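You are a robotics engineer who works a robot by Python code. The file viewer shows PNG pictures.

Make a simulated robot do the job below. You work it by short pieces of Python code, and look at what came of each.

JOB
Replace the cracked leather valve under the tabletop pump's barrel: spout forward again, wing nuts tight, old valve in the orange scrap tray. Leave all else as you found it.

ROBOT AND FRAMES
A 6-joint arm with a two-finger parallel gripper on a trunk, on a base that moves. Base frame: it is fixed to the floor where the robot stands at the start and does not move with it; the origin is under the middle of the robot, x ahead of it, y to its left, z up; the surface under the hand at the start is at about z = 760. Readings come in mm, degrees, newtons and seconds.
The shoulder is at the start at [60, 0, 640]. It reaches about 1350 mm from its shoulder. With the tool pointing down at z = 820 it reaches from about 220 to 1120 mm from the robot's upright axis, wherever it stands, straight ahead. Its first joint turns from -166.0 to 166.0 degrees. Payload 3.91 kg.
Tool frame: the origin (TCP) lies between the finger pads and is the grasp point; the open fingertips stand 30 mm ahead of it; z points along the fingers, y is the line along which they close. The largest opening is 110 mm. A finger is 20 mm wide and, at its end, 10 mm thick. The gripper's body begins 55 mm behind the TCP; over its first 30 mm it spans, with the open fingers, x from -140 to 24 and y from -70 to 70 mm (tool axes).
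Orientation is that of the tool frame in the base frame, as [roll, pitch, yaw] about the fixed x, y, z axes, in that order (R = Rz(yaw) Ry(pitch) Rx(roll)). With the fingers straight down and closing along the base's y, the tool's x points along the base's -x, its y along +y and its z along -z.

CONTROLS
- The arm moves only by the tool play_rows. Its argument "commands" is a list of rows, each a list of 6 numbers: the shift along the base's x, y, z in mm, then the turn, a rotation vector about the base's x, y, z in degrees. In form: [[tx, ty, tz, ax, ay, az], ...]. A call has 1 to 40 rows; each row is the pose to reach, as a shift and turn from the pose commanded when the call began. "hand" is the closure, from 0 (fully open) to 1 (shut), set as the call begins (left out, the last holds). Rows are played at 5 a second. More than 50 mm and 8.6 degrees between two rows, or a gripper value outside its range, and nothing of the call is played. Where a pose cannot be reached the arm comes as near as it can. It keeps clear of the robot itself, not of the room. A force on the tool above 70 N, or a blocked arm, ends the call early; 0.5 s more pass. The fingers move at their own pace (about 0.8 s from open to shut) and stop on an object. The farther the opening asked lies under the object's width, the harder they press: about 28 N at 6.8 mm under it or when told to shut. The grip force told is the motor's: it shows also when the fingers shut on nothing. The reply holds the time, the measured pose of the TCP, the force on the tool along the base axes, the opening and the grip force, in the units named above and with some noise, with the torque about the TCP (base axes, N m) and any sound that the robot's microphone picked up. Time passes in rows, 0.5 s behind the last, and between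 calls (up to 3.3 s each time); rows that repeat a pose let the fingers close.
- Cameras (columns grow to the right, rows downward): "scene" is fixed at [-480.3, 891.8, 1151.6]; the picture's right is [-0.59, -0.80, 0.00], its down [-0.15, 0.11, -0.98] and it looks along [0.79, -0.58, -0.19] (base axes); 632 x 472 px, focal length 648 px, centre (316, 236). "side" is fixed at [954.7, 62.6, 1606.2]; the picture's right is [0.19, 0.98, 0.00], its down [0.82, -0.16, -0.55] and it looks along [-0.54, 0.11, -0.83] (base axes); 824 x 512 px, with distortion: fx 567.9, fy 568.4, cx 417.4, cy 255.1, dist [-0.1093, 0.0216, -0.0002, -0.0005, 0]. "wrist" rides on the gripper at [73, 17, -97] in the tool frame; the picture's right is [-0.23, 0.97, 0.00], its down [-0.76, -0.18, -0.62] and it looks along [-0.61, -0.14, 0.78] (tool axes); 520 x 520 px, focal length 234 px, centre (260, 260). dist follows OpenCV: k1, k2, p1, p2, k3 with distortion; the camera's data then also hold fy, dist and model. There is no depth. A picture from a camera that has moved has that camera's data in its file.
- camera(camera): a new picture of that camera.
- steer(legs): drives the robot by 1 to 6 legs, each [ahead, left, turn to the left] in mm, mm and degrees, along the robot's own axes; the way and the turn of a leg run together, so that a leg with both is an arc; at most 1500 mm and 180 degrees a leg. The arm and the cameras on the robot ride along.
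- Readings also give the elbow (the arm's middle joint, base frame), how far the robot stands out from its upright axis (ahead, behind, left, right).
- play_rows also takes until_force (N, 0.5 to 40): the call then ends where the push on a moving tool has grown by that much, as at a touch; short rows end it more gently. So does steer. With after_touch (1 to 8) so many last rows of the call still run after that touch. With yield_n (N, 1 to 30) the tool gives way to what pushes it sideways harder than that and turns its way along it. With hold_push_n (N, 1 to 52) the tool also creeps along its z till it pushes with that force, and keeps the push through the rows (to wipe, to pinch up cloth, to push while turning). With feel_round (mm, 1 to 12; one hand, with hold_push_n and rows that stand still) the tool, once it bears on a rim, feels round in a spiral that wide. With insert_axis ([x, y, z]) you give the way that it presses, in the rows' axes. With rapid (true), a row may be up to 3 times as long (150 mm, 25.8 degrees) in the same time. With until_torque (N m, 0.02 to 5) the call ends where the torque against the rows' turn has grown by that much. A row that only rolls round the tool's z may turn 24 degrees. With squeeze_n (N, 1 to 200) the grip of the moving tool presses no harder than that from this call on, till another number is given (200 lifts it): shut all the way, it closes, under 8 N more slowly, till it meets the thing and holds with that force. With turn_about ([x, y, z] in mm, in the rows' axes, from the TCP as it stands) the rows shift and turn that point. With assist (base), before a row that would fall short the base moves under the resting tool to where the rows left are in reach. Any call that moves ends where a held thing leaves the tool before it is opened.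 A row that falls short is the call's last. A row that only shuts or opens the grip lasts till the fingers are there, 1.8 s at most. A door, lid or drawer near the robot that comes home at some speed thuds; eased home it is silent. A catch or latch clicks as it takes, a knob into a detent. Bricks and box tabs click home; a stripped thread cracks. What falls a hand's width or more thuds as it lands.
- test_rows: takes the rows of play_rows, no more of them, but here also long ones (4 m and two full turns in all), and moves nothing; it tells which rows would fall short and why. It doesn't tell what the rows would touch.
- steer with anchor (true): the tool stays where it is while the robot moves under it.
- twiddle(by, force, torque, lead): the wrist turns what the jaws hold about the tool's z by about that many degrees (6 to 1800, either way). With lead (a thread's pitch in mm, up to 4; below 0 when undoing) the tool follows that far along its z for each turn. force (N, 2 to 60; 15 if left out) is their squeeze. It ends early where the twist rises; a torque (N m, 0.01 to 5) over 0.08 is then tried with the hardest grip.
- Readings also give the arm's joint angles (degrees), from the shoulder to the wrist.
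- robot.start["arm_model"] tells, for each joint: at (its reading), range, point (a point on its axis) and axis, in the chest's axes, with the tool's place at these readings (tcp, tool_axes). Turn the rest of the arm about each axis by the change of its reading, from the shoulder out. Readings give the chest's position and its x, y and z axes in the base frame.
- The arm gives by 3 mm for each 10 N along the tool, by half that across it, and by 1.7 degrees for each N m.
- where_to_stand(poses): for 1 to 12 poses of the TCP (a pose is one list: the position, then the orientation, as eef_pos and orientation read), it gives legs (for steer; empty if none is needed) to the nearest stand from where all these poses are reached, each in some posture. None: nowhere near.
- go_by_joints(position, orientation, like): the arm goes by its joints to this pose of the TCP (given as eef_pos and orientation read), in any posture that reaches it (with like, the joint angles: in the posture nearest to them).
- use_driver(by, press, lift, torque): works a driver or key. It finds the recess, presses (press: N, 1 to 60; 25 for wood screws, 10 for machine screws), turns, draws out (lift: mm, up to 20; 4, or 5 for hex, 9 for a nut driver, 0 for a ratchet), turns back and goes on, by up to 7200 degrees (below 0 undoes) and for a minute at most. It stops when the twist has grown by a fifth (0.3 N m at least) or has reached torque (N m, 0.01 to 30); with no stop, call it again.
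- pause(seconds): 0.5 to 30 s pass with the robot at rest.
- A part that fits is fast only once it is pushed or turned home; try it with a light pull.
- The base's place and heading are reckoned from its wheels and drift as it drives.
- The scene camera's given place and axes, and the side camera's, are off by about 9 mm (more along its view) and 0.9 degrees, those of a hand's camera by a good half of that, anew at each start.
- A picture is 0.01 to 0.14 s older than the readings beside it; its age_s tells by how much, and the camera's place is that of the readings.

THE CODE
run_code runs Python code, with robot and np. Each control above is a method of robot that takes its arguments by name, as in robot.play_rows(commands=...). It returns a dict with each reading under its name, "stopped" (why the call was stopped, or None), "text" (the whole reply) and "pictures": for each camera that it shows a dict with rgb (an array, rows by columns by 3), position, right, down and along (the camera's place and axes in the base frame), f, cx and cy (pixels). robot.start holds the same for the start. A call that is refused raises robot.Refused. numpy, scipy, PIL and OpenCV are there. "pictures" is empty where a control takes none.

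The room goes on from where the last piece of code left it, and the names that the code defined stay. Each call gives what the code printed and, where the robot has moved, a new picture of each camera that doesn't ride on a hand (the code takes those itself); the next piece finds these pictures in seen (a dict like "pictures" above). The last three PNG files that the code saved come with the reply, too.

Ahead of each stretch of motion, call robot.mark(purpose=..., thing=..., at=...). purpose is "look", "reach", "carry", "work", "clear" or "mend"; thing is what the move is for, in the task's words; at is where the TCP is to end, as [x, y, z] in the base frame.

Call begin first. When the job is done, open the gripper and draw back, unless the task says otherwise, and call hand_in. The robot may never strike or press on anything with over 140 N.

Request:
begin()

```text
The code runs in /workdir/runs/start0.
time: 0.0
eef_pos: [325.4, 476.1, 1003.5]
orientation: [-179.9, -0.1, 180.0]
contact_force: [0.3, 0.1, 0.4]
wrist_torque: [-0.02, -0.01, 0.0]
grip_width: 110.3
gripper_force: 0.1
joint angles: [-60.9, -5.0, 0.0, 102.4, 0.0, 82.6, 60.9]
elbow: [57.9, -6.2, 1235.6]
robot x, y, heading: [1.9, -0.4, -0.2]
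stands out: [468.0, 305.0, 546.0, 305.0]
chest position: [61.1, 0.7, 639.8]
chest axes: [[1.0, 0.0, -0.0018], [0.0, 1.0, -0.0015], [0.0018, 0.0015, 1.0]]
at 0 s; pictures: scene, side
```

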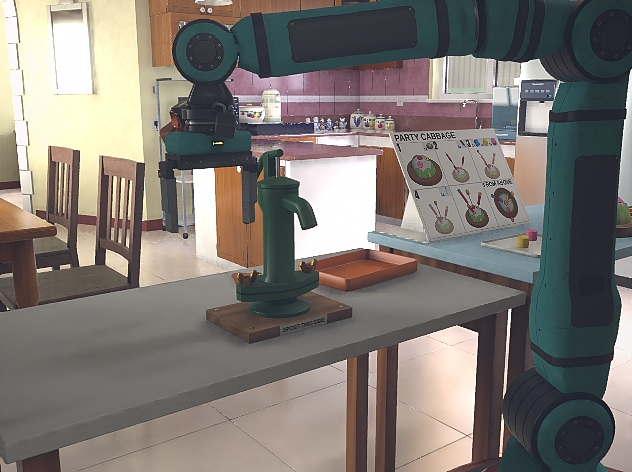

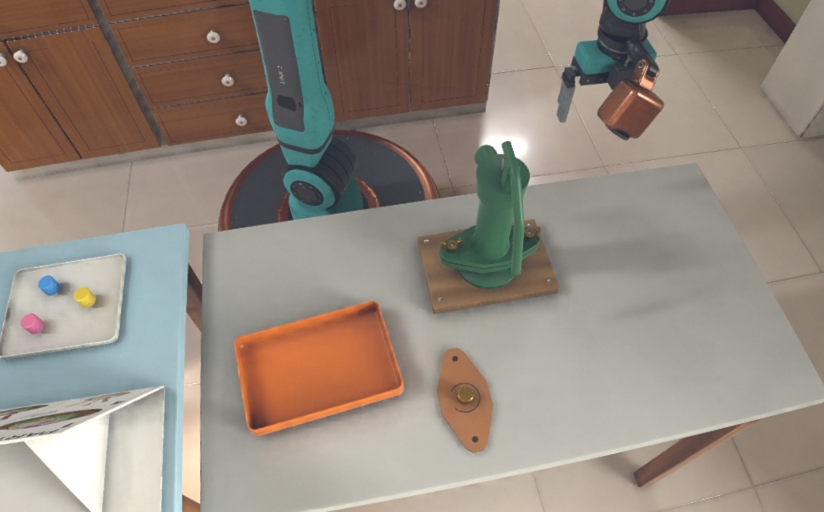

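```python
import numpy as np, cv2
from PIL import Image
S=robot.start
for k,v in S.items():
    if k!='pictures': print(k, v)
for c,p in S['pictures'].items():
    print(c,{k:(v if k!='rgb' else v.shape) for k,v in p.items()})
def crop(p,box,s,name):
    im=Image.fromarray(p['rgb'] if isinstance(p,dict) else p).crop(box)
    im=im.resize((im.width*s,im.height*s),Image.BICUBIC); im.save(name)
crop(S['pictures']['scene'],(190,130,370,360),5,'a.png')
crop(S['pictures']['side'],(400,130,580,330),5,'b.png')
w=robot.camera(camera='wrist')
print(w.keys()); print(w['text'])
W0=w['pictures']['wrist']
print({k:(v if k!='rgb' else v.shape) for k,v in W0.items()})
crop(W0,(0,0,520,520),2,'c.png')
```

```text
stopped None
text time: 0.0
eef_pos: [325.4, 476.1, 1003.5]
orientation: [-179.9, -0.1, 180.0]
contact_force: [0.3, 0.1, 0.4]
wrist_torque: [-0.02, -0.01, 0.0]
grip_width: 110.3
gripper_force: 0.1
joint angles: [-60.9, -5.0, 0.0, 102.4, 0.0, 82.6, 60.9]
elbow: [57.9, -6.2, 1235.6]
robot x, y, heading: [1.9, -0.4, -0.2]
stands out: [468.0, 305.0, 546.0, 305.0]
chest position: [61.1, 0.7, 639.8]
chest axes: [[1.0, 0.0, -0.0018], [0.0, 1.0, -0.0015], [0.0018, 0.0015, 1.0]]
time 0.0
eef_pos [325.4, 476.1, 1003.5]
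orientation [-179.9, -0.1, 180.0]
contact_force [0.3, 0.1, 0.4]
wrist_torque [-0.02, -0.01, 0.0]
grip_width 110.3
gripper_force 0.1
joint angles [-60.9, -5.0, 0.0, 102.4, 0.0, 82.6, 60.9]
elbow [57.9, -6.2, 1235.6]
robot x, y, heading [1.9, -0.4, -0.2]
stands out [468.0, 305.0, 546.0, 305.0]
chest position [61.1, 0.7, 639.8]
chest axes [[1.0, 0.0, -0.0018], [0.0, 1.0, -0.0015], [0.0018, 0.0015, 1.0]]
arm_model {'at': [-60.9, -5.0, 0.0, 102.37, -0.03, 82.57, 60.9], 'range': [[-164.0, 164.0], [-84.0, 118.0], [0.0, 0.0], [2.0, 147.0], [-164.0, 164.0], [-115.0, 115.0], [-172.0, 172.0]], 'point': [[-0.9, -0.7, -149.4], [-1.1, -0.9, 0.6], [-9.0, -14.7, 177.8], [-4.9, -6.7, 595.2], [82.4, 150.2, 619.0], [261.9, 472.7, 572.0], [262.1, 472.9, 502.0]], 'axis': [[0.0018, 0.0015, -1.0], [-0.8738, 0.4863, -0.0008], [0.0, 0.0, 0.0], [-0.8738, 0.4863, -0.0008], [0.4825, 0.8668, -0.1263], [-0.8738, 0.4862, -0.0013], [0.0026, 0.002, -1.0]], 'slides': [False, False, False, False, False, False, False], 'tcp': [262.5, 473.1, 367.0], 'tool_axes': [[-1.0, -0.0001, -0.0026], [-0.0001, 1.0, 0.002], [0.0026, 0.002, -1.0]]}
scene {'position': array([-480.3,  891.8, 1151.6]), 'right': array([-0.5935, -0.8048,  0.    ]), 'down': array([-0.1543,  0.1138, -0.9814]), 'along': array([ 0.7899, -0.5825, -0.1918]), 'f': 648.4, 'cx': 316.0, 'cy': 236.0, 'age_s': 0.035, 'rgb': (472, 632, 3)}
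wrist {'position': array([ 254.7,  492.7, 1101. ]), 'right': array([ 2.276e-01,  9.738e-01, -6.000e-04]), 'down': array([ 0.7624, -0.1777,  0.6222]), 'along': array([ 0.6058, -0.142 , -0.7829]), 'f': 234.2, 'cx': 260.0, 'cy': 260.0, 'age_s': 0.037, 'rgb': (520, 520, 3)}
side {'position': array([ 954.7,   62.6, 1606.2]), 'right': array([0.1931, 0.9812, 0.    ]), 'down': array([ 0.8183, -0.1611, -0.5517]), 'along': array([-0.5413,  0.1066, -0.834 ]), 'f': 567.9, 'cx': 417.4, 'cy': 255.1, 'fy': 568.4, 'dist': array([-0.1093,  0.0216, -0.0002, -0.0005,  0.    ]), 'model': 'radial', 'age_s': 0.04, 'rgb': (512, 824, 3)}
dict_keys(['stopped', 'text', 'taken', 'pictures'])
taken
{'position': array([ 254.7,  492.7, 1101. ]), 'right': array([ 2.276e-01,  9.738e-01, -6.000e-04]), 'down': array([ 0.7624, -0.1777,  0.6222]), 'along': array([ 0.6058, -0.142 , -0.7829]), 'f': 234.2, 'cx': 260.0, 'cy': 260.0, 'age_s': 0.037, 'rgb': (520, 520, 3)}
at 0 s; pictures: a.png, b.png, c.png
```

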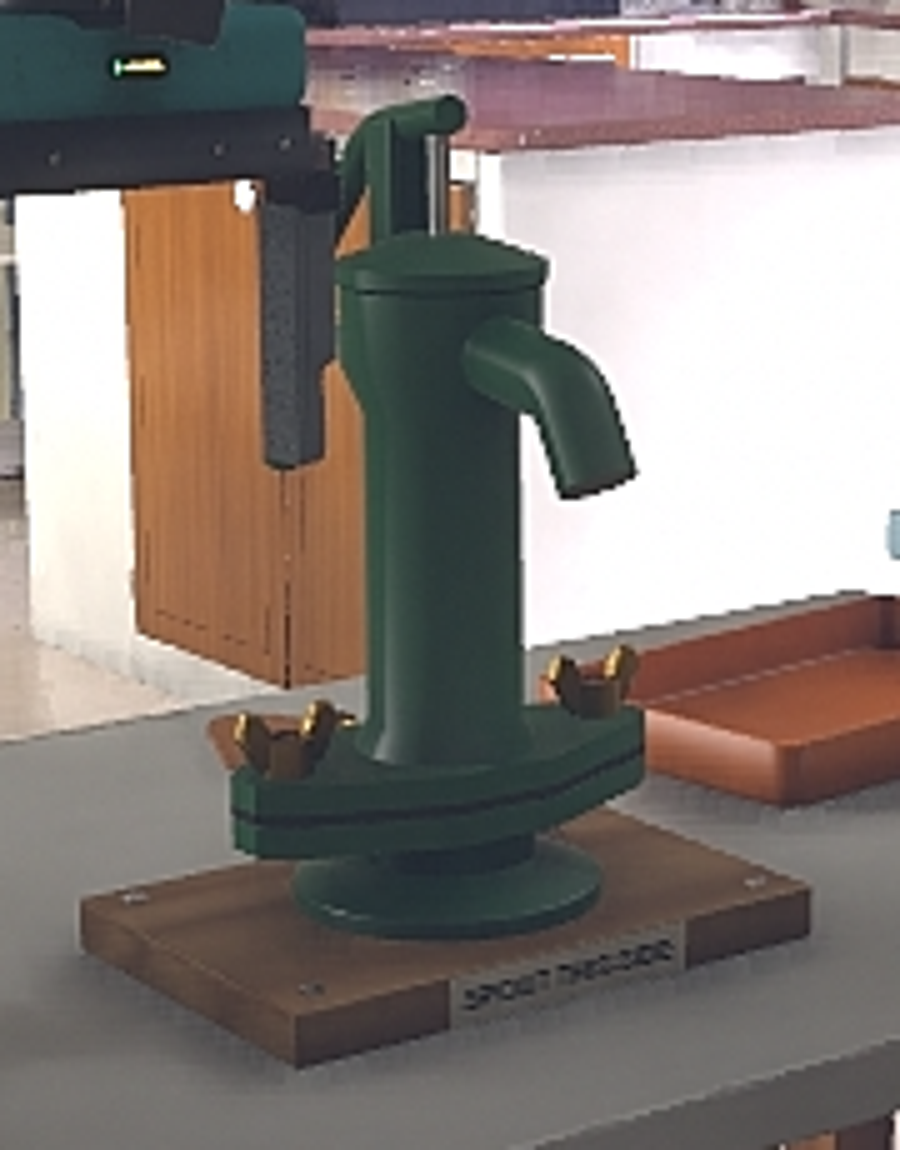

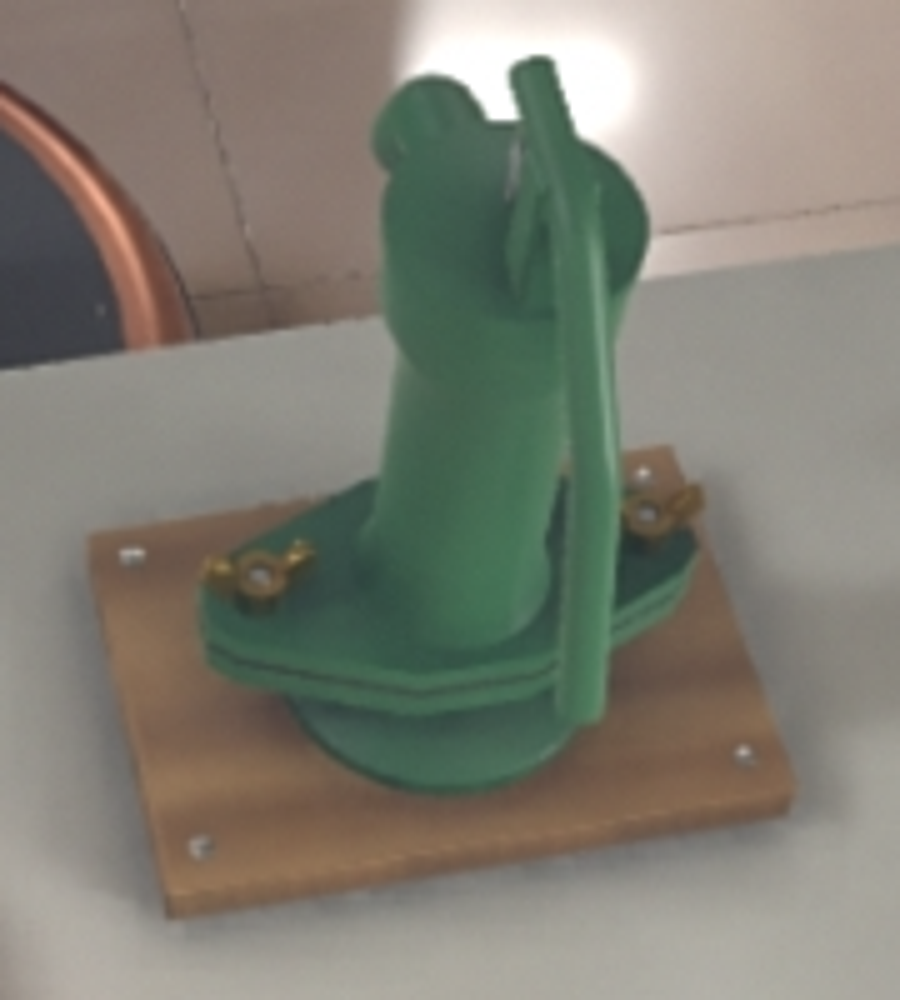

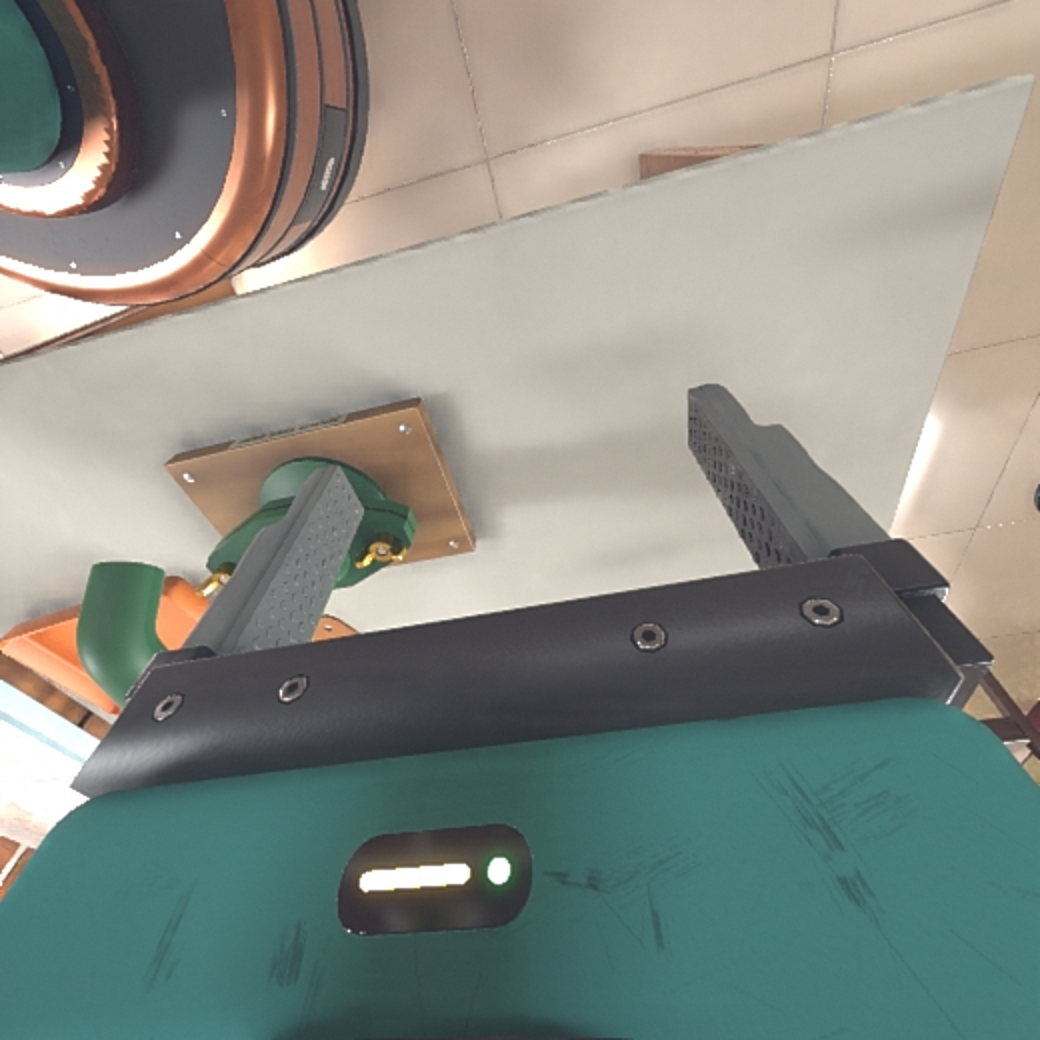

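```python
from scipy.spatial.transform import Rotation as Rot
from scipy.optimize import least_squares
np.set_printoptions(precision=2,suppress=True,linewidth=150)
def avg(cam,n=8):
    ps=[robot.camera(camera=cam)['pictures'][cam] for i in range(n)]
    p=dict(ps[-1]); p['rgb']=np.mean([q['rgb'].astype(float) for q in ps],0).round().astype(np.uint8)
    for k in ['position','right','down','along']: p[k]=np.mean([q[k] for q in ps],0)
    return p
def Kof(p): return np.array([[p['f'],0,p['cx']],[0,p.get('fy',p['f']),p['cy']],[0,0,1.]])
def Dof(p): return np.array(p.get('dist',np.zeros(5)),float)
def Rof(p): return np.array([p['right'],p['down'],p['along']],float)
def ray(p,u,v):
    x,y=cv2.undistortPoints(np.array([[[u,v]]],float),Kof(p),Dof(p))[0,0]
    d=Rof(p).T@np.array([x,y,1]); return np.array(p['position'],float),d/np.linalg.norm(d)
def onz(p,u,v,z):
    o,d=ray(p,u,v); return o+d*(z-o[2])/d[2]
def proj(p,X):
    X=np.atleast_2d(np.array(X,float)); C=(X-p['position'])@Rof(p).T
    return cv2.projectPoints(C,np.zeros(3),np.zeros(3),Kof(p),Dof(p))[0][:,0].squeeze()
def tri(*obs):
    A=np.zeros((3,3));b=np.zeros(3);rs=[ray(*o) for o in obs]
    for o,d in rs:
        M=np.eye(3)-np.outer(d,d);A+=M;b+=M@o
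    X=np.linalg.solve(A,b)
    return X,np.array([np.linalg.norm(np.cross(X-o,d)) for o,d in rs])
def crop(p,box,s,name,gam=1.0,grid=10,pts=None):
    rgb=p['rgb'] if isinstance(p,dict) else p
    im=Image.fromarray(rgb).crop(box)
    im=np.array(im.resize((im.width*s,im.height*s),Image.BICUBIC))
    if gam!=1: im=(255*(im/255.)**gam).astype(np.uint8)
    im=np.ascontiguousarray(im)
    if grid:
        for u in range(-(-box[0]//grid)*grid,box[2],grid):
            x=int((u-box[0]+.5)*s); cv2.line(im,(x,0),(x,8),(255,255,0),1); cv2.putText(im,str(u),(x-12,20),0,.35,(255,255,0),1)
        for v in range(-(-box[1]//grid)*grid,box[3],grid):
            y=int((v-box[1]+.5)*s); cv2.line(im,(0,y),(8,y),(255,255,0),1); cv2.putText(im,str(v),(10,y+4),0,.35,(255,255,0),1)
    if pts is not None:
        for u,v in np.atleast_2d(pts):
            cv2.circle(im,(int((u-box[0]+.5)*s),int((v-box[1]+.5)*s)),2,(255,0,0),-1)
    Image.fromarray(im).save(name)
SC0=avg('scene');SD0=avg('side');W0=avg('wrist')
crop(SC0,(195,240,365,350),7,'a.png',.7)
crop(SD0,(410,200,570,320),7,'b.png',.8)
crop(SD0,(420,335,510,460),8,'c.png')
```

```text
at 0 s; pictures: a.png, b.png, c.png
```

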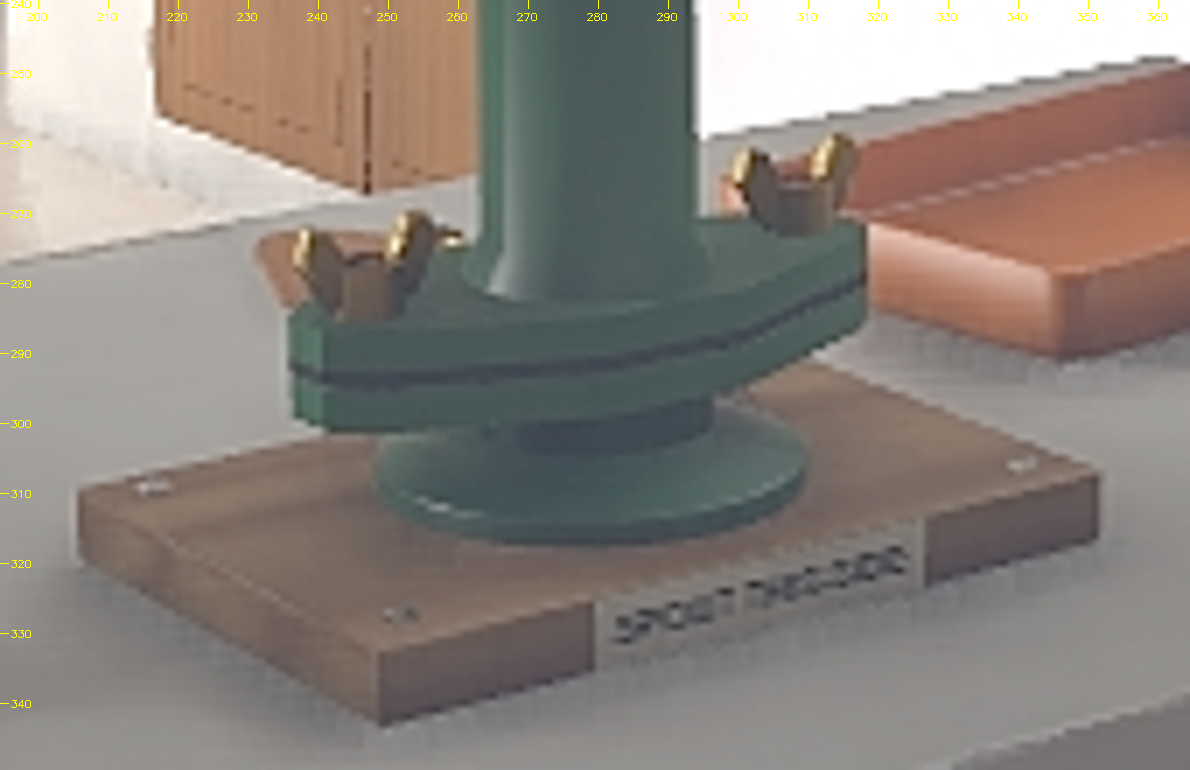

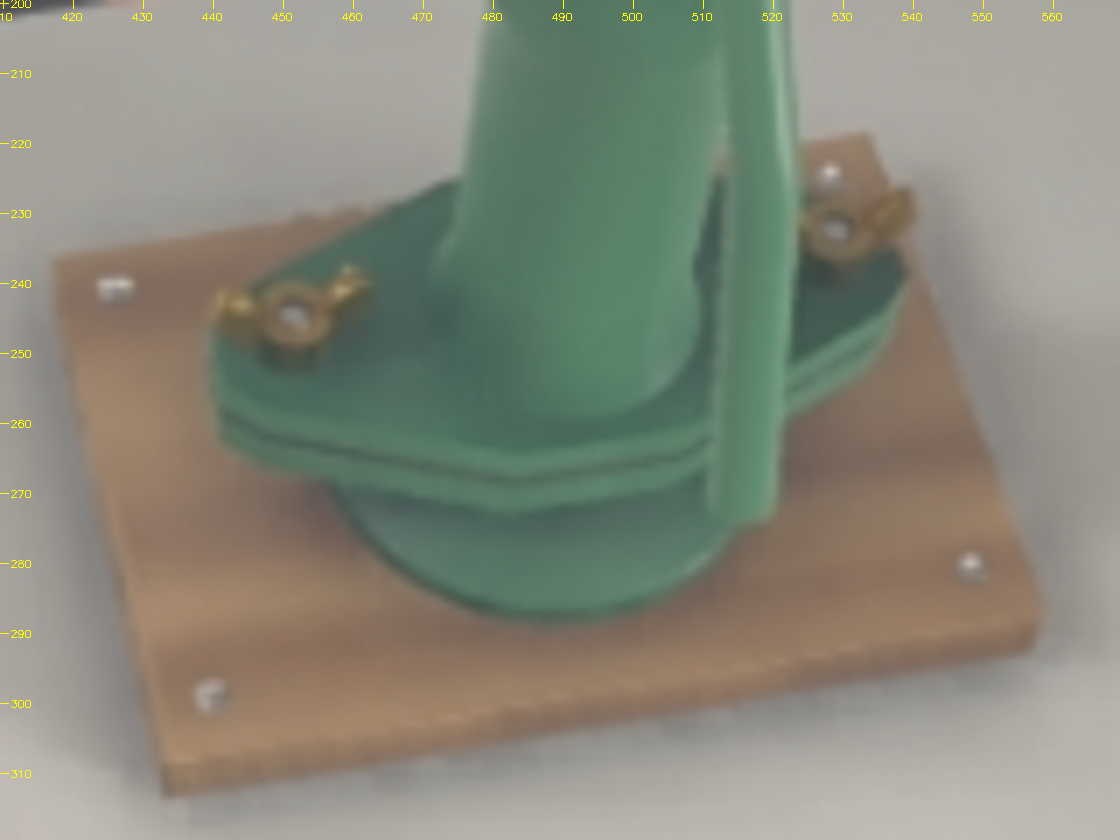

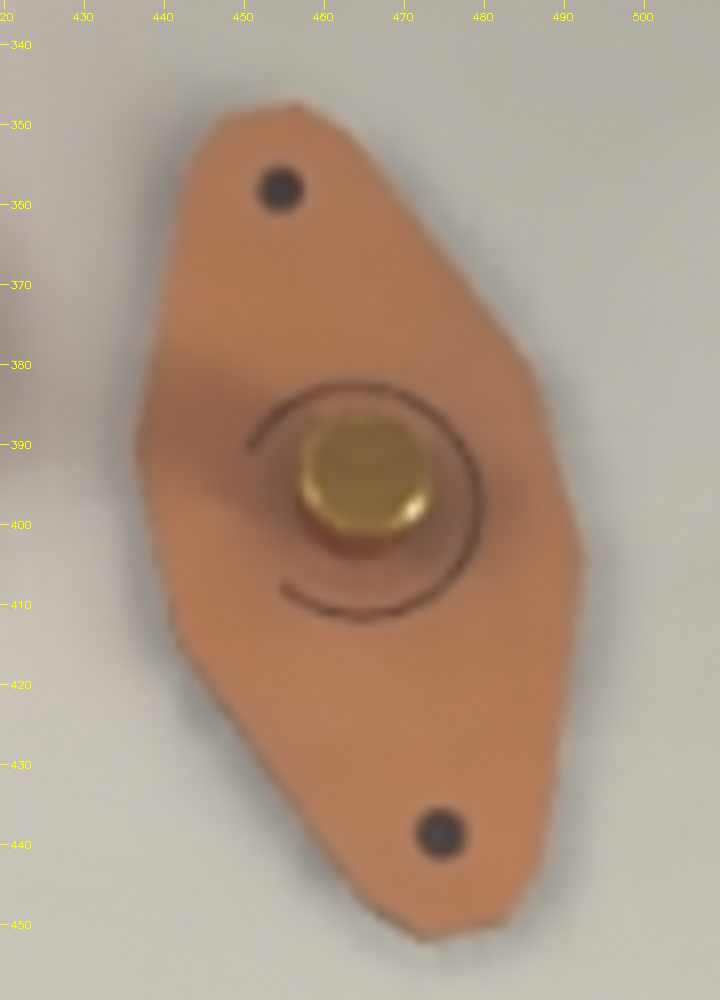

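```python
crop(W0,(70,185,250,325),6,'a.png',.8)
crop(SC0,(145,10,330,250),4,'b.png',.6)
crop(SD0,(460,0,690,210),5,'c.png',.8)
```

```text
at 0 s; pictures: a.png, b.png, c.png
```

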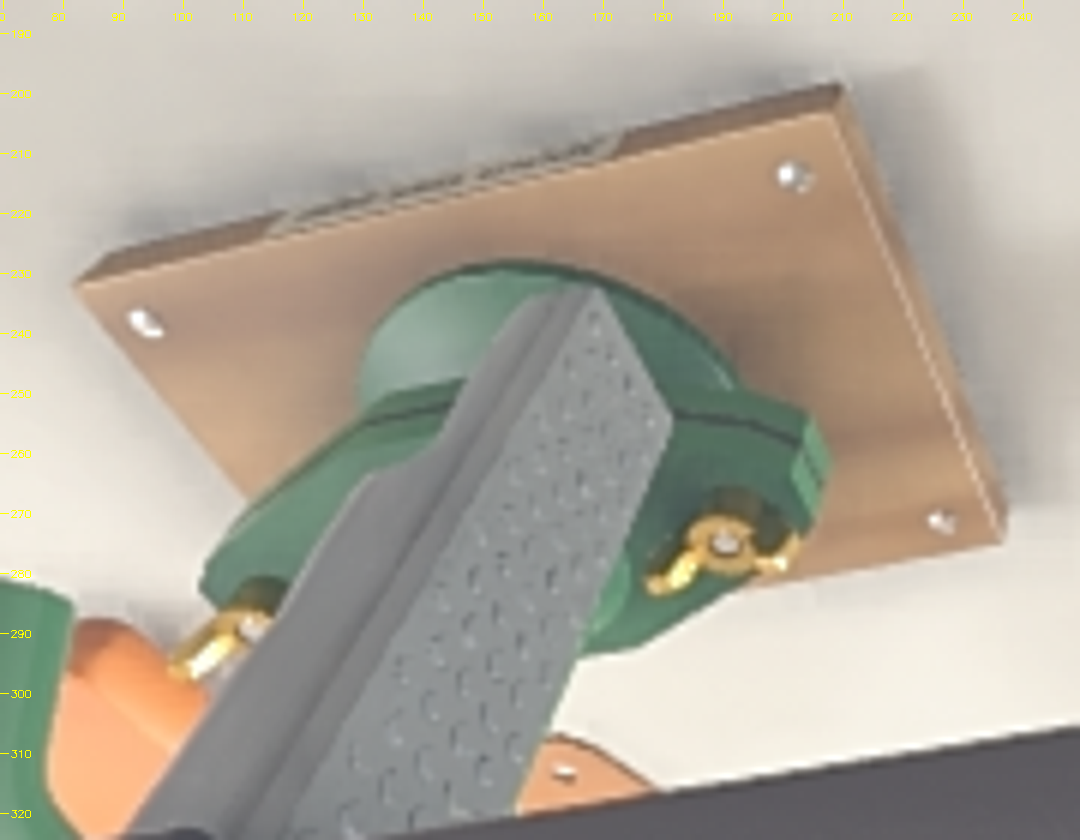

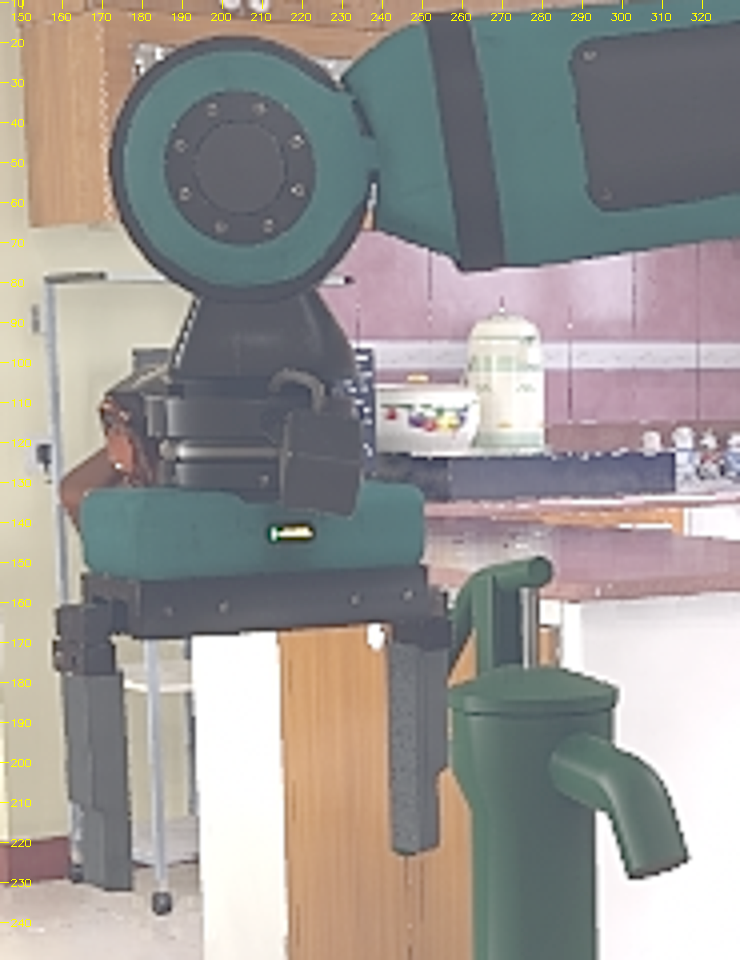

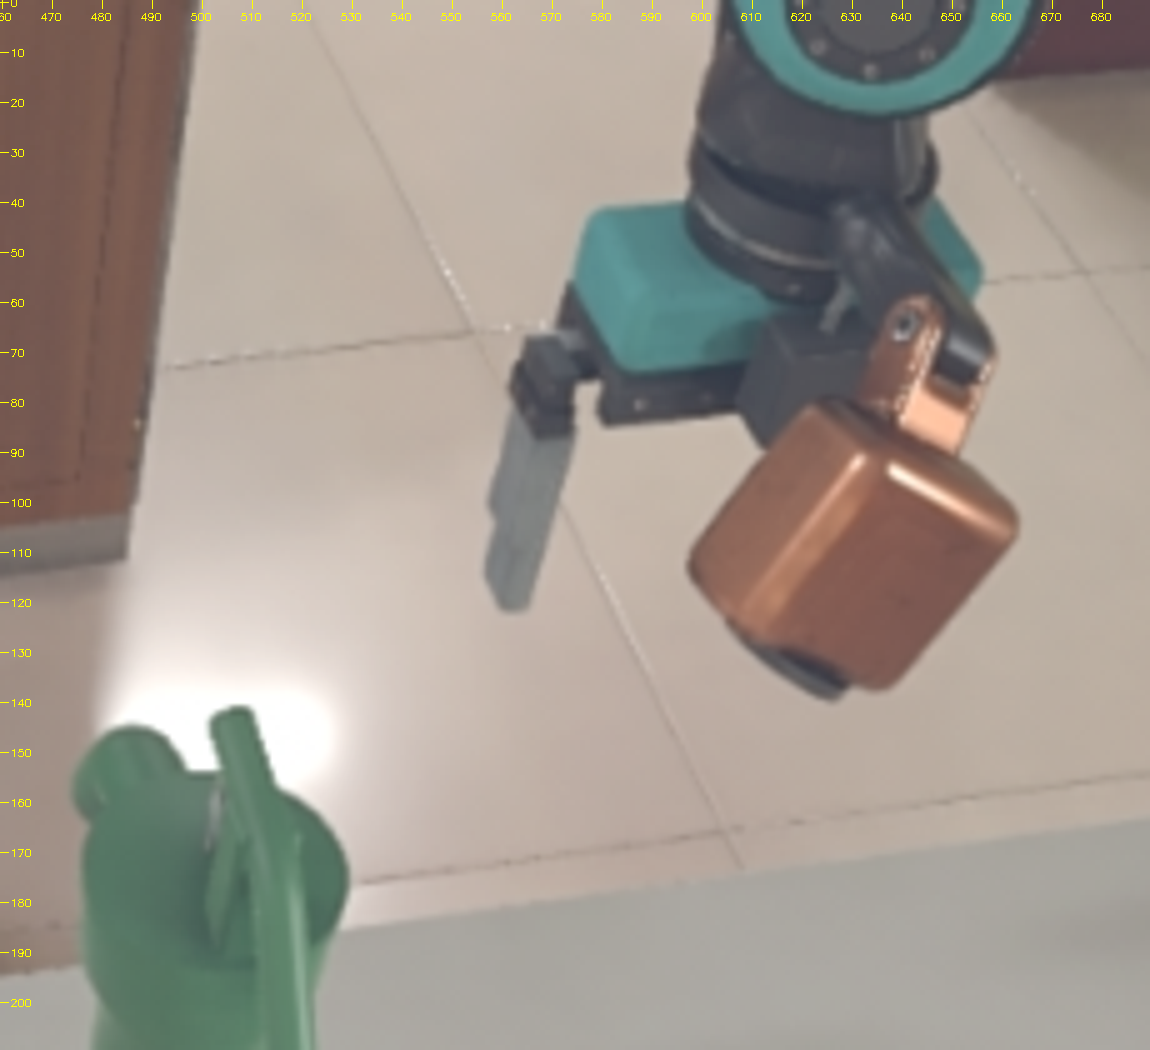

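```python
crop(W0,(320,170,400,300),8,'a.png',.8)
crop(SC0,(0,280,632,472),2,'b.png',.8,grid=20)
crop(W0,(0,0,520,520),2,'c.png',grid=20)
O={'sNL':dict(sc=(251.8,327.3),sd=(528.2,224.6),w0=(202,213.8)),
'sNR':dict(sc=(340.7,305.8),sd=(426,241),w0=(93.7,238.3)),
'sFL':dict(sc=(216.3,309),sd=(548.6,280.6),w0=(226.6,271.3)),
'tNL':dict(sc=(248.8,332.5),sd=(533.8,218.3),w0=(208.2,202.8)),
'tNR':dict(sc=(351.5,307.3),sd=(416.8,236.4),w0=(81.7,231.8)),
'tFL':dict(sc=(205.6,309.7),sd=(559.2,286.5),w0=(236.7,274.8)),
'bNL':dict(sc=(249,343.3),w0=(210.2,198)),
'bNR':dict(sc=(351.5,316.7),w0=(88,226)),
'bFL':dict(sc=(206,319),sd=(557,292.5)),
'studL':dict(sc=(246.7,276.8),sd=(529.2,232.4),w0=(190.6,274.8)),
'studR':dict(sc=(308,265.3),sd=(451.6,244.7),w0=(112,289.3))}
P={'sc':SC0,'sd':SD0,'w0':W0}
for n,o in O.items():
    print(n,*tri(*[(P[c],*uv) for c,uv in o.items()]))
def Rt(o): return Rot.from_euler('xyz',o,degrees=True).as_matrix()
R0=Rt(S['orientation']);p0=np.array(S['eef_pos'])
for t in [(10,-55,30),(-10,-55,30),(10,55,30),(-10,55,30),(10,-65,30),(-10,-65,30),(10,65,30),(-10,65,30)]:
    X=p0+R0@np.array(t); print(t,[proj(P[c],X) for c in P])
```

```text
sNL [396.81 374.03 795.22] [5.91 4.77 6.74]
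sNR [397.81 188.42 795.63] [7.6  4.28 7.55]
sFL [515.39 373.83 794.06] [8.87 4.37 9.35]
tNL [383.4  388.49 793.32] [5.62 5.16 6.66]
tNR [383.82 175.12 793.53] [7.9  4.23 7.82]
tFL [529.03 388.27 792.07] [8.73 4.17 9.27]
bNL [373.83 393.21 785.07] [1.33 1.33]
bNR [371.83 189.07 787.59] [3.99 3.99]
bFL [538.4  385.59 779.89] [1.4 1.4]
studL [456.17 346.39 860.52] [9.24 5.28 9.21]
studR [456.6  217.35 860.94] [10.25  4.82  9.76]
(10, -55, 30) [array([251.39, 234.85]), array([557.57, 112.5 ]), array([170.73, 227.6 ])]
(-10, -55, 30) [array([244.38, 232.79]), array([561.7 , 120.93]), array([184.27, 252.53])]
(10, 55, 30) [array([180.88, 244.2 ]), array([619.51, 104.87]), array([351.45, 188.66])]
(-10, 55, 30) [array([174.62, 241.83]), array([624.28, 113.06]), array([351.14, 219.59])]
(10, -65, 30) [array([257.32, 234.06]), array([551.78, 113.23]), array([156.18, 230.73])]
(-10, -65, 30) [array([250.26, 232.03]), array([555.86, 121.68]), array([170.7 , 255.21])]
(10, 65, 30) [array([173.95, 245.12]), array([624.99, 104.22]), array([370.02, 184.66])]
(-10, 65, 30) [array([167.78, 242.72]), array([629.81, 112.38]), array([368.12, 216.24])]
at 0 s; pictures: a.png, b.png, c.png
```

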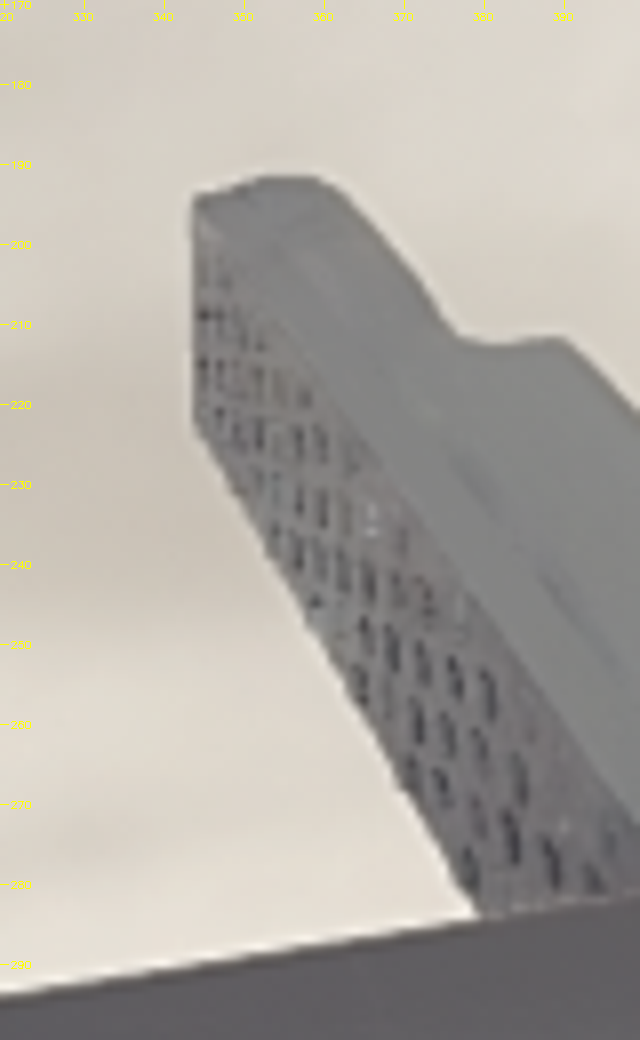

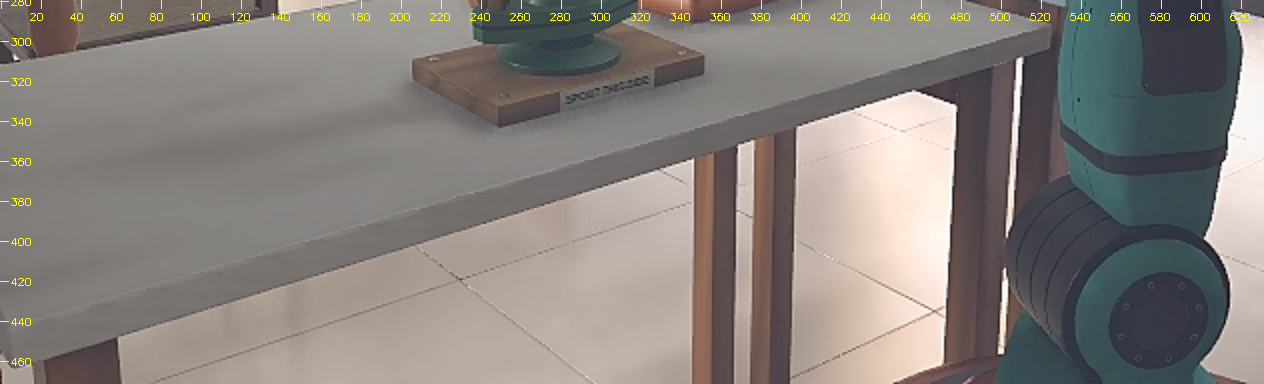

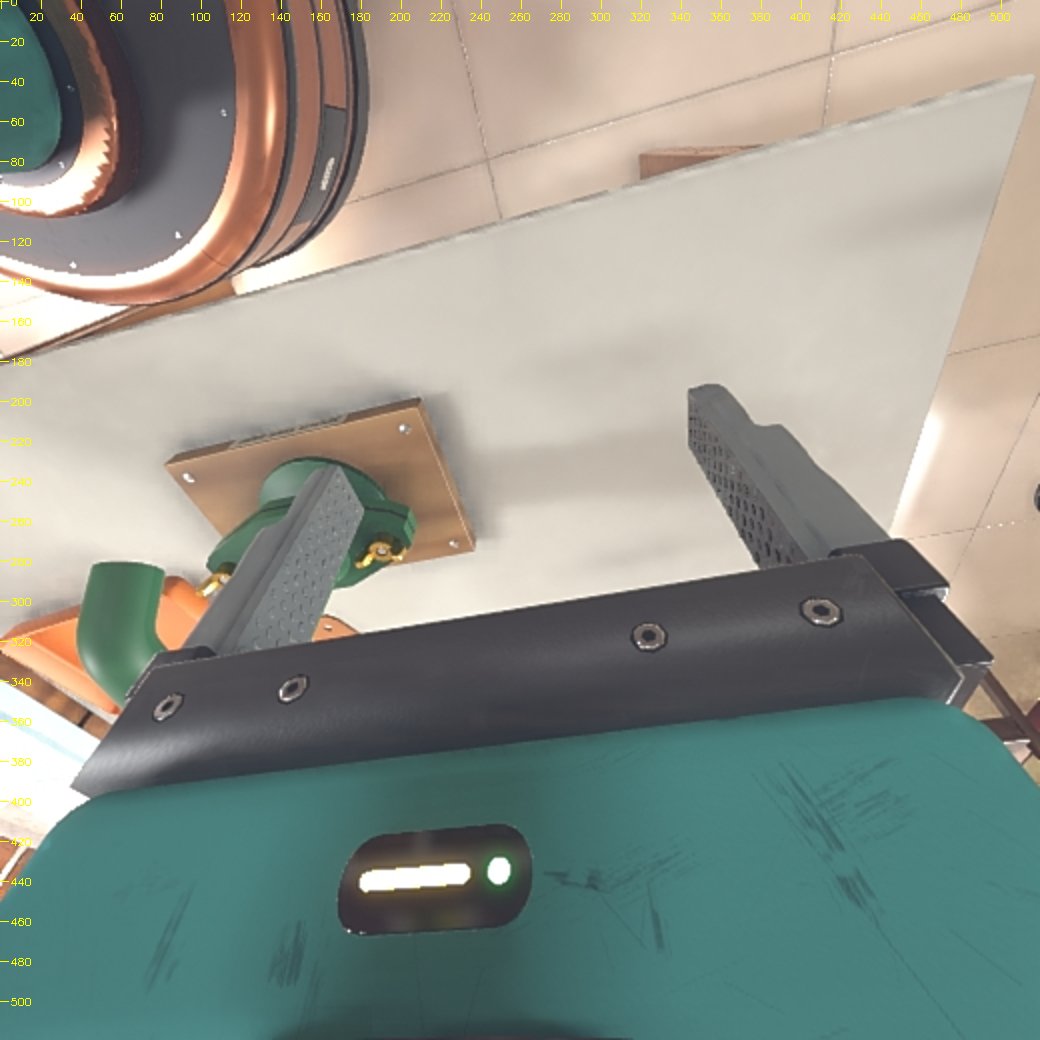

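```python
def adj(p,d):
    # d: 3 shifts and 3 turns in the camera's own axes
    q=dict(p);R=Rof(p);U,_,Vt=np.linalg.svd(R);R=U@Vt
    q['position']=np.array(p['position'])+R.T@d[:3]
    R2=Rot.from_rotvec(np.radians(d[3:6])).as_matrix().T@R
    q['right'],q['down'],q['along']=R2
    return q
def kind(c): return {'sc':0,'sd':1}.get(c[:2],2)
KN=[] # known points: cam, X, uv, sigma
def T0(t): return p0+R0@np.array(t,float)
KN+= [('w0',T0((9,-55.1,30)),(169,232),1.5),('w0',T0((-9,-55.1,30)),(181.5,254),1.5),('w0',T0((9,55.1,30)),(343.6,193.8),1.5),('w0',T0((-9,55.1,30)),(343.6,222),1.5),
('sc',T0((9,-55,30)),(248.5,223.5),1),('sc',T0((-9,-55,30)),(242.3,222.3),1),('sc',T0((9,55,30)),(177,231.9),1),
('sd',T0((-9,-55,30)),(565.5,121.3),1),('sd',T0((-9,-65,30)),(559.5,121.7),1)]
O['TL']=dict(sc=(3,447),sd=(697,163.5),w0=(516.5,38.5))
O['TR']=dict(sc=(525,293.5),sd=(203.5,235))
SIG={'TL':2,'TR':1.5}
LEV=[(['sNL','sNR','sFL'],None,.3),(['tNL','tNR','tFL'],None,.3),(['bNL','bNR','bFL','TL','TR'],760,.7),(['studL','studR'],None,.3)]
EXTRA=[]
def BA(verbose=True):
    global CAL,PT,Q
    names=list(O);X0=[tri(*[(P[c],*uv) for c,uv in O[n].items()])[0] for n in names]
    ws=[c for c in P if kind(c)==2]
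    def unpack(x):
        cal=x[:18].reshape(3,6);pt=dict(zip(names,x[18:18+3*len(names)].reshape(-1,3)))
        e=dict(zip(ws,x[18+3*len(names):].reshape(-1,6)))
        return cal,pt,e
    def res(x):
        cal,pt,e=unpack(x);q={c:adj(P[c],cal[kind(c)]+e.get(c,0)) for c in P}
        r=[cal[0]/[7,7,10,.7,.7,.7],cal[1]/[7,7,10,.7,.7,.7],cal[2]/[4,4,6,.4,.4,.4]]
        for c in ws: r.append(e[c]/[.3,.3,.3,.06,.06,.06])
        for c in P:
            ns=[n for n in names if c in O[n]]
            if ns:
                r.append(((np.atleast_2d(proj(q[c],[pt[n] for n in ns]))-[O[n][c] for n in ns])/np.array([SIG.get(n,.5) for n in ns])[:,None]).ravel())
        for c,X,uv,s in KN: r.append((proj(q[c],X)-uv)/s)
        for ns,z,s in LEV:
            zs=np.array([pt[n][2] for n in ns]);r.append((zs-zs.mean())/s)
            if z: r.append([(zs.mean()-z)/4])
        for f in EXTRA: r.append(np.atleast_1d(f(pt)))
        return np.concatenate(r)
    x0=np.concatenate([np.zeros(18),np.ravel(X0),np.zeros(6*len(ws))])
    s=least_squares(res,x0,loss='soft_l1',f_scale=2,diff_step=None,x_scale=1.0)
    CAL,PT,e=unpack(s.x);Q={c:adj(P[c],CAL[kind(c)]+e.get(c,0)) for c in P}
    if verbose:
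        print('cost',s.cost);print(CAL)
        for n in names: print(n,PT[n],{c:tuple(np.round(proj(Q[c],PT[n])-uv,1).tolist()) for c,uv in O[n].items()})
        for c,X,uv,sg in KN: print(c,proj(Q[c],X)-uv)
BA()
sd=Q['sd'];sc=Q['sc']
zt=np.mean([PT[n][2] for n in ['bNL','bNR','bFL']])
print('valve holes',onz(sd,454.6,358.1,zt+3),onz(sd,474.6,438.7,zt+3),'knob',onz(sd,465.2,393.5,zt+20))
for uv in [(235,339),(376,301),(404,390),(252,436)]: print('tray',onz(sd,*uv,zt+30))
for uv in [(824,402),(270,512)]: print('table',onz(sd,*uv,zt))
C=(PT['studL']+PT['studR'])/2
def onplane(p,u,v,X,n):
    o,d=ray(p,u,v);n=np.array(n,float);return o+d*((X-o)@n)/(d@n)
nv=C-sc['position'];nv[2]=0;nv/=np.linalg.norm(nv);sv=np.array([nv[1],-nv[0],0])
for nm,uv in dict(bl=(262.5,250),br=(294,250),hl=(257.5,192),hr=(297.7,192),capl=(256.6,185),capr=(299.2,184),neck=(262.3,211),neck2=(257.7,203),captop=(278,176),top=(279,148.5)).items():
    X=onplane(sc,*uv,C,nv);print(nm,round((X-C)@sv,1),round(X[2],1))
for nm,uv in dict(spout1=(317,224),spout2=(302,229),spouttop=(295,194),levertip=(280,152)).items():
    print(nm,onplane(sc,*uv,C,[0,1,0]))
for nm,uv in dict(hend=(516,274),hmid=(518.5,228),tip=(506,141)).items():
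    print(nm,onplane(sd,*uv,C,[0,1,0]))
L=PT['studL']
for nm,uv in dict(wl=(238.5,272),wr=(254,269.5),wlo=(236.2,276),wro=(256.5,273),hubl=(242,281),hubr=(251.3,281),fl_top=(236,285),fl_gap=(236,292.5),fl_bot=(236.5,299)).items():
    print(nm,onplane(sc,*uv,L,[1,0,0])-L)
```

```text
cost 12.107025942657973
[[-3.96 -0.58  4.16 -1.07  0.46  0.01]
 [ 2.11 -2.03  4.06 -0.14 -0.31 -0.52]
 [ 2.65 -0.53 -5.17  0.2   0.08 -0.05]]
sNL [392.31 373.14 782.54] {'sc': (0.0, 0.0), 'sd': (0.1, 0.2), 'w0': (-0.1, -0.2)}
sNR [393.75 184.81 782.5 ] {'sc': (0.1, -0.3), 'sd': (-0.0, 0.1), 'w0': (0.2, -0.2)}
sFL [511.25 373.74 782.45] {'sc': (0.3, -0.2), 'sd': (0.1, -0.0), 'w0': (0.2, -0.0)}
tNL [378.6  387.8  780.57] {'sc': (-0.3, 0.3), 'sd': (-0.2, 0.0), 'w0': (-0.2, -0.0)}
tNR [379.66 171.39 780.47] {'sc': (0.0, -0.2), 'sd': (0.2, 0.1), 'w0': (-0.1, -0.0)}
tFL [524.78 388.47 780.5 ] {'sc': (0.0, -0.3), 'sd': (0.0, 0.1), 'w0': (0.0, -0.2)}
bNL [379.28 387.24 761.77] {'sc': (-0.2, 0.3), 'w0': (-0.2, 0.1)}
bNR [379.85 170.82 761.75] {'sc': (0.1, 0.2), 'w0': (0.0, 0.1)}
bFL [525.71 388.11 761.82] {'sc': (-0.1, 0.2), 'sd': (-0.1, 0.1)}
studL [452.52 345.21 849.17] {'sc': (0.0, 0.4), 'sd': (-0.0, -0.1), 'w0': (0.0, 0.2)}
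studR [453.22 214.63 849.12] {'sc': (0.1, 0.3), 'sd': (0.1, -0.1), 'w0': (-0.1, 0.3)}
TL [284.59 772.5  761.07] {'sc': (0.3, -3.9), 'sd': (-1.7, -1.7), 'w0': (1.8, 0.5)}
TR [ 288.34 -213.48  761.33] {'sc': (-0.5, -1.6), 'sd': (-0.2, -0.9)}
w0 [ 0.93 -0.4 ]
w0 [ 0.27 -0.79]
w0 [-0.39  1.05]
w0 [-0.07 -0.61]
sc [-0.24 -0.5 ]
sc [-0.42 -1.17]
sc [0.48 0.53]
sd [-0.22 -0.42]
sd [-0.11 -0.11]
valve holes [611.41 189.06 764.78] [742.21 190.52 764.78] knob [677.28 189.88 781.78]
tray [ 529.24 -148.67  791.78]
tray [501.5   80.91 791.78]
tray [658.48  99.98 791.78]
tray [ 688.72 -127.43  791.78]
table [803.08 757.46 761.78]
table [ 791.89 -114.33  761.78]
bl -27.5 888.0
br 27.8 887.3
hl -34.4 990.8
hr 34.8 990.3
capl -35.8 1002.9
capr 37.4 1004.1
neck -26.7 957.5
neck2 -34.4 971.6
captop 1.1 1018.2
top 3.3 1065.1
spout1 [339.48 279.92 952.11]
spout2 [380.75 279.92 937.19]
spouttop [400.4  279.92 993.29]
levertip [ 443.96  279.92 1059.77]
hend [564.95 279.92 918.42]
hmid [537.99 279.92 992.67]
tip [ 443.4   279.92 1061.2 ]
wl [ 0.   15.81 11.77]
wr [  0.   -14.83  11.24]
wlo [ 0.   20.45  5.53]
wro [  0.   -19.72   4.2 ]
hubl [ 0.    9.42 -5.15]
hubr [ 0.   -8.97 -8.31]
fl_top [  0.    21.28 -10.15]
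fl_gap [  0.    21.65 -23.34]
fl_bot [  0.  21. -35.]
at 0 s; pictures: none, as the robot has not moved
```

```python
AM=S['arm_model'];CH=np.array(S['chest position']);CA=np.array(S['chest axes']).T
JI=[0,1,3,4,5,6]
def fk(q,full=False):
    R=np.eye(3);t=np.zeros(3);pts=[]
    for qi,i in zip(q,JI):
        a=np.array(AM['axis'][i]);a=a/np.linalg.norm(a);p=np.array(AM['point'][i])
        pts.append(CH+CA@(R@p+t))
        Ri=cv2.Rodrigues(a*np.radians(qi-AM['at'][i]))[0]
        t=t+R@(p-Ri@p);R=R@Ri
    out=CH+CA@(R@np.array(AM['tcp'])+t),CA@R@np.array(AM['tool_axes']).T
    return out+(pts,) if full else out
def ik(p,R,q0):
    def r(q):
        pp,RR=fk(q);return np.concatenate([pp-p,300*cv2.Rodrigues(RR@R.T)[0].ravel()])
    s=least_squares(r,q0,method='lm',diff_step=None,x_scale=1.0,jac=lambda q:np.array([(r(q+e*.02)-r(q-e*.02))/.04 for e in np.eye(6)]).T);return s.x
q0=np.array(S['joint angles'])[JI]
print(fk(q0))
def Rz(a): return Rot.from_euler('z',a,degrees=True).as_matrix()
RD=np.diag([-1.,1,-1])
def RT(yaw,tilt): return Rz(yaw)@Rot.from_euler('y',tilt,degrees=True).as_matrix()@RD
print(RT(90,45))
for th in (40,50):
  for nm,sg in (('studL',1),('studR',-1)):
    q=q0.copy()
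    for yaw in (0,10,20,30,60,90,120,140,150,160,170,180):
        R=RT(sg*yaw,th);p=PT[nm]-R[:,2]*22;q=ik(p,R,q);print(th,nm,sg*yaw,q.round(0))
w=Q['w0']
def tool(X): return R0.T@(X-p0)
print('bar corner',tool(onplane(w,431,277,T0((0,0,-55)),R0[:,2])),tool(onplane(w,82,332,T0((0,0,-55)),R0[:,2])))
print('bar',tool(tri((w,431,277),(sc,179,169))[0]),tool(tri((w,481,338),(sc,179,155))[0]),tool(tri((w,36,393),(sc,251,151))[0]))
print('teal',tool(onplane(sc,250,140,T0((22,0,0)),R0[:,0])),tool(onplane(sc,250,131,T0((22,0,0)),R0[:,0])),tool(onplane(sc,165,135,T0((-22,0,0)),R0[:,0])))
for uv in [(214,136),(232,138),(235,114),(216,112)]: print('cam',tool(onplane(sc,*uv,T0((78,18,0)),sc['along'])))
print('cop',tool(tri((sc,159.5,133),(sd,664,104))[0]))
for uv in [(597.5,113),(636,138),(664,104),(625,79),(636,92),(617,134)]: print([tool(onz(sd,*uv,z)) for z in (1070,1100,1130)])
```

```text
(array([ 324.06,  474.2 , 1005.33]), array([[-1., -0., -0.],
       [-0.,  1., -0.],
       [ 0., -0., -1.]]))
[[-0.   -1.   -0.  ]
 [-0.71  0.   -0.71]
 [ 0.71  0.   -0.71]]
40 studL 0 [-33.   8. 108.  21.  99.  29.]
40 studL 10 [-35.   9. 107.  16. 101.  23.]
40 studL 20 [-37.  10. 106.  11. 103.  15.]
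40 studL 30 [-39.  10. 105.   6. 104.   8.]
40 studL 60 [-45.  10. 105. -10. 103. -14.]
40 studL 90 [-51.   7. 109. -24.  96. -34.]
40 studL 120 [-56.   2. 116. -36.  84. -54.]
40 studL 140 [-57.  -3. 121. -42.  74. -66.]
40 studL 150 [-58.  -6. 123. -44.  68. -73.]
40 studL 160 [-57.  -8. 125. -46.  61. -81.]
40 studL 170 [-56. -10. 128. -46.  54. -89.]
40 studL 180 [-54. -13. 129. -45.  47. -98.]
40 studR 0 [-22.   2. 115.  14. 101.  20.]
40 studR -10 [-19.   1. 116.  19.  99.  26.]
40 studR -20 [-17.   0. 117.  23.  96.  33.]
40 studR -30 [-15.  -1. 119.  27.  93.  39.]
40 studR -60 [-11.  -8. 125.  38.  80.  58.]
40 studR -90 [-10. -15. 132.  45.  64.  79.]
40 studR -120 [-15. -23. 137.  41.  43. 110.]
40 studR -140 [-23. -26. 139.  22.  30. 148.]
40 studR -150 [-28. -26. 139.   3.  27. 176.]
40 studR -160 [-33. -26. 139. -17.  29. 205.]
40 studR -170 [-37. -25. 138. -32.  34. 229.]
40 studR -180 [-41. -23. 137. -40.  41. 246.]
50 studL 0 [-31.  11. 107.  24. 106.  28.]
50 studL 10 [-34.  12. 105.  19. 109.  22.]
50 studL 20 [-36.  13. 104.  13. 111.  15.]
50 studL 30 [-39.  14. 103.   7. 112.   8.]
50 studL 60 [-46.  13. 104. -11. 111. -13.]
50 studL 90 [-53.  10. 109. -28. 103. -33.]
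50 studL 120 [-58.   4. 116. -42.  90. -50.]
50 studL 140 [-60.  -1. 122. -50.  78. -60.]
50 studL 150 [-61.  -4. 125. -54.  71. -65.]
50 studL 160 [-60.  -7. 128. -57.  64. -71.]
50 studL 170 [-59. -10. 131. -60.  56. -77.]
50 studL 180 [-58. -13. 133. -61.  47. -83.]
50 studR 0 [-21.   6. 114.  17. 108.  19.]
50 studR -10 [-18.   5. 115.  22. 105.  25.]
50 studR -20 [-16.   3. 117.  27. 103.  31.]
50 studR -30 [-13.   2. 119.  32.  99.  37.]
50 studR -60 [ -8.  -5. 126.  45.  86.  53.]
50 studR -90 [ -6. -14. 134.  56.  67.  70.]
50 studR -120 [-12. -24. 141.  59.  42.  93.]
50 studR -140 [-22. -28. 143.  42.  21. 128.]
50 studR -150 [-28. -28. 143.   7.  15. 172.]
50 studR -160 [-34. -28. 143. -35.  19. 223.]
50 studR -170 [-40. -27. 142. -53.  29. 249.]
50 studR -180 [-44. -24. 141. -58.  39. 264.]
bar corner [ 22.22  54.84 -55.  ] [ 22.05 -52.56 -55.  ]
bar [ 22.61  54.7  -55.8 ] [ 22.88  54.13 -73.99] [ 21.74 -54.44 -73.75]
teal [ 22.   -53.13 -89.06] [  22.    -53.45 -101.35] [-22.    52.23 -97.6 ]
cam [ 51.56  18.07 -98.44]
cam [ 65.8   -0.03 -95.92]
cam [  62.97   -6.99 -125.93]
cam [  47.96   12.13 -128.46]
cop [-121.23   17.87  -95.21]
[array([-95.61, -59.63, -66.56]), array([-125.34,  -79.42,  -96.58]), array([-155.07,  -99.2 , -126.6 ])]
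[array([-149.89,  -25.16,  -66.72]), array([-176.57,  -46.88,  -96.73]), array([-203.26,  -68.6 , -126.74])]
[array([-92.93,  43.22, -66.74]), array([-122.81,   17.66,  -96.75]), array([-152.69,   -7.9 , -126.75])]
[array([-33.37,   8.11, -66.57]), array([-66.6 , -15.48, -96.59]), array([ -99.83,  -39.07, -126.61])]
[array([-62.83,  12.81, -66.63]), array([-94.41, -11.04, -96.65]), array([-125.98,  -34.9 , -126.66])]
[array([-138.61,  -48.16,  -66.66]), array([-165.92,  -68.59,  -96.67]), array([-193.24,  -89.01, -126.68])]
at 0 s; pictures: none, as the robot has not moved
```

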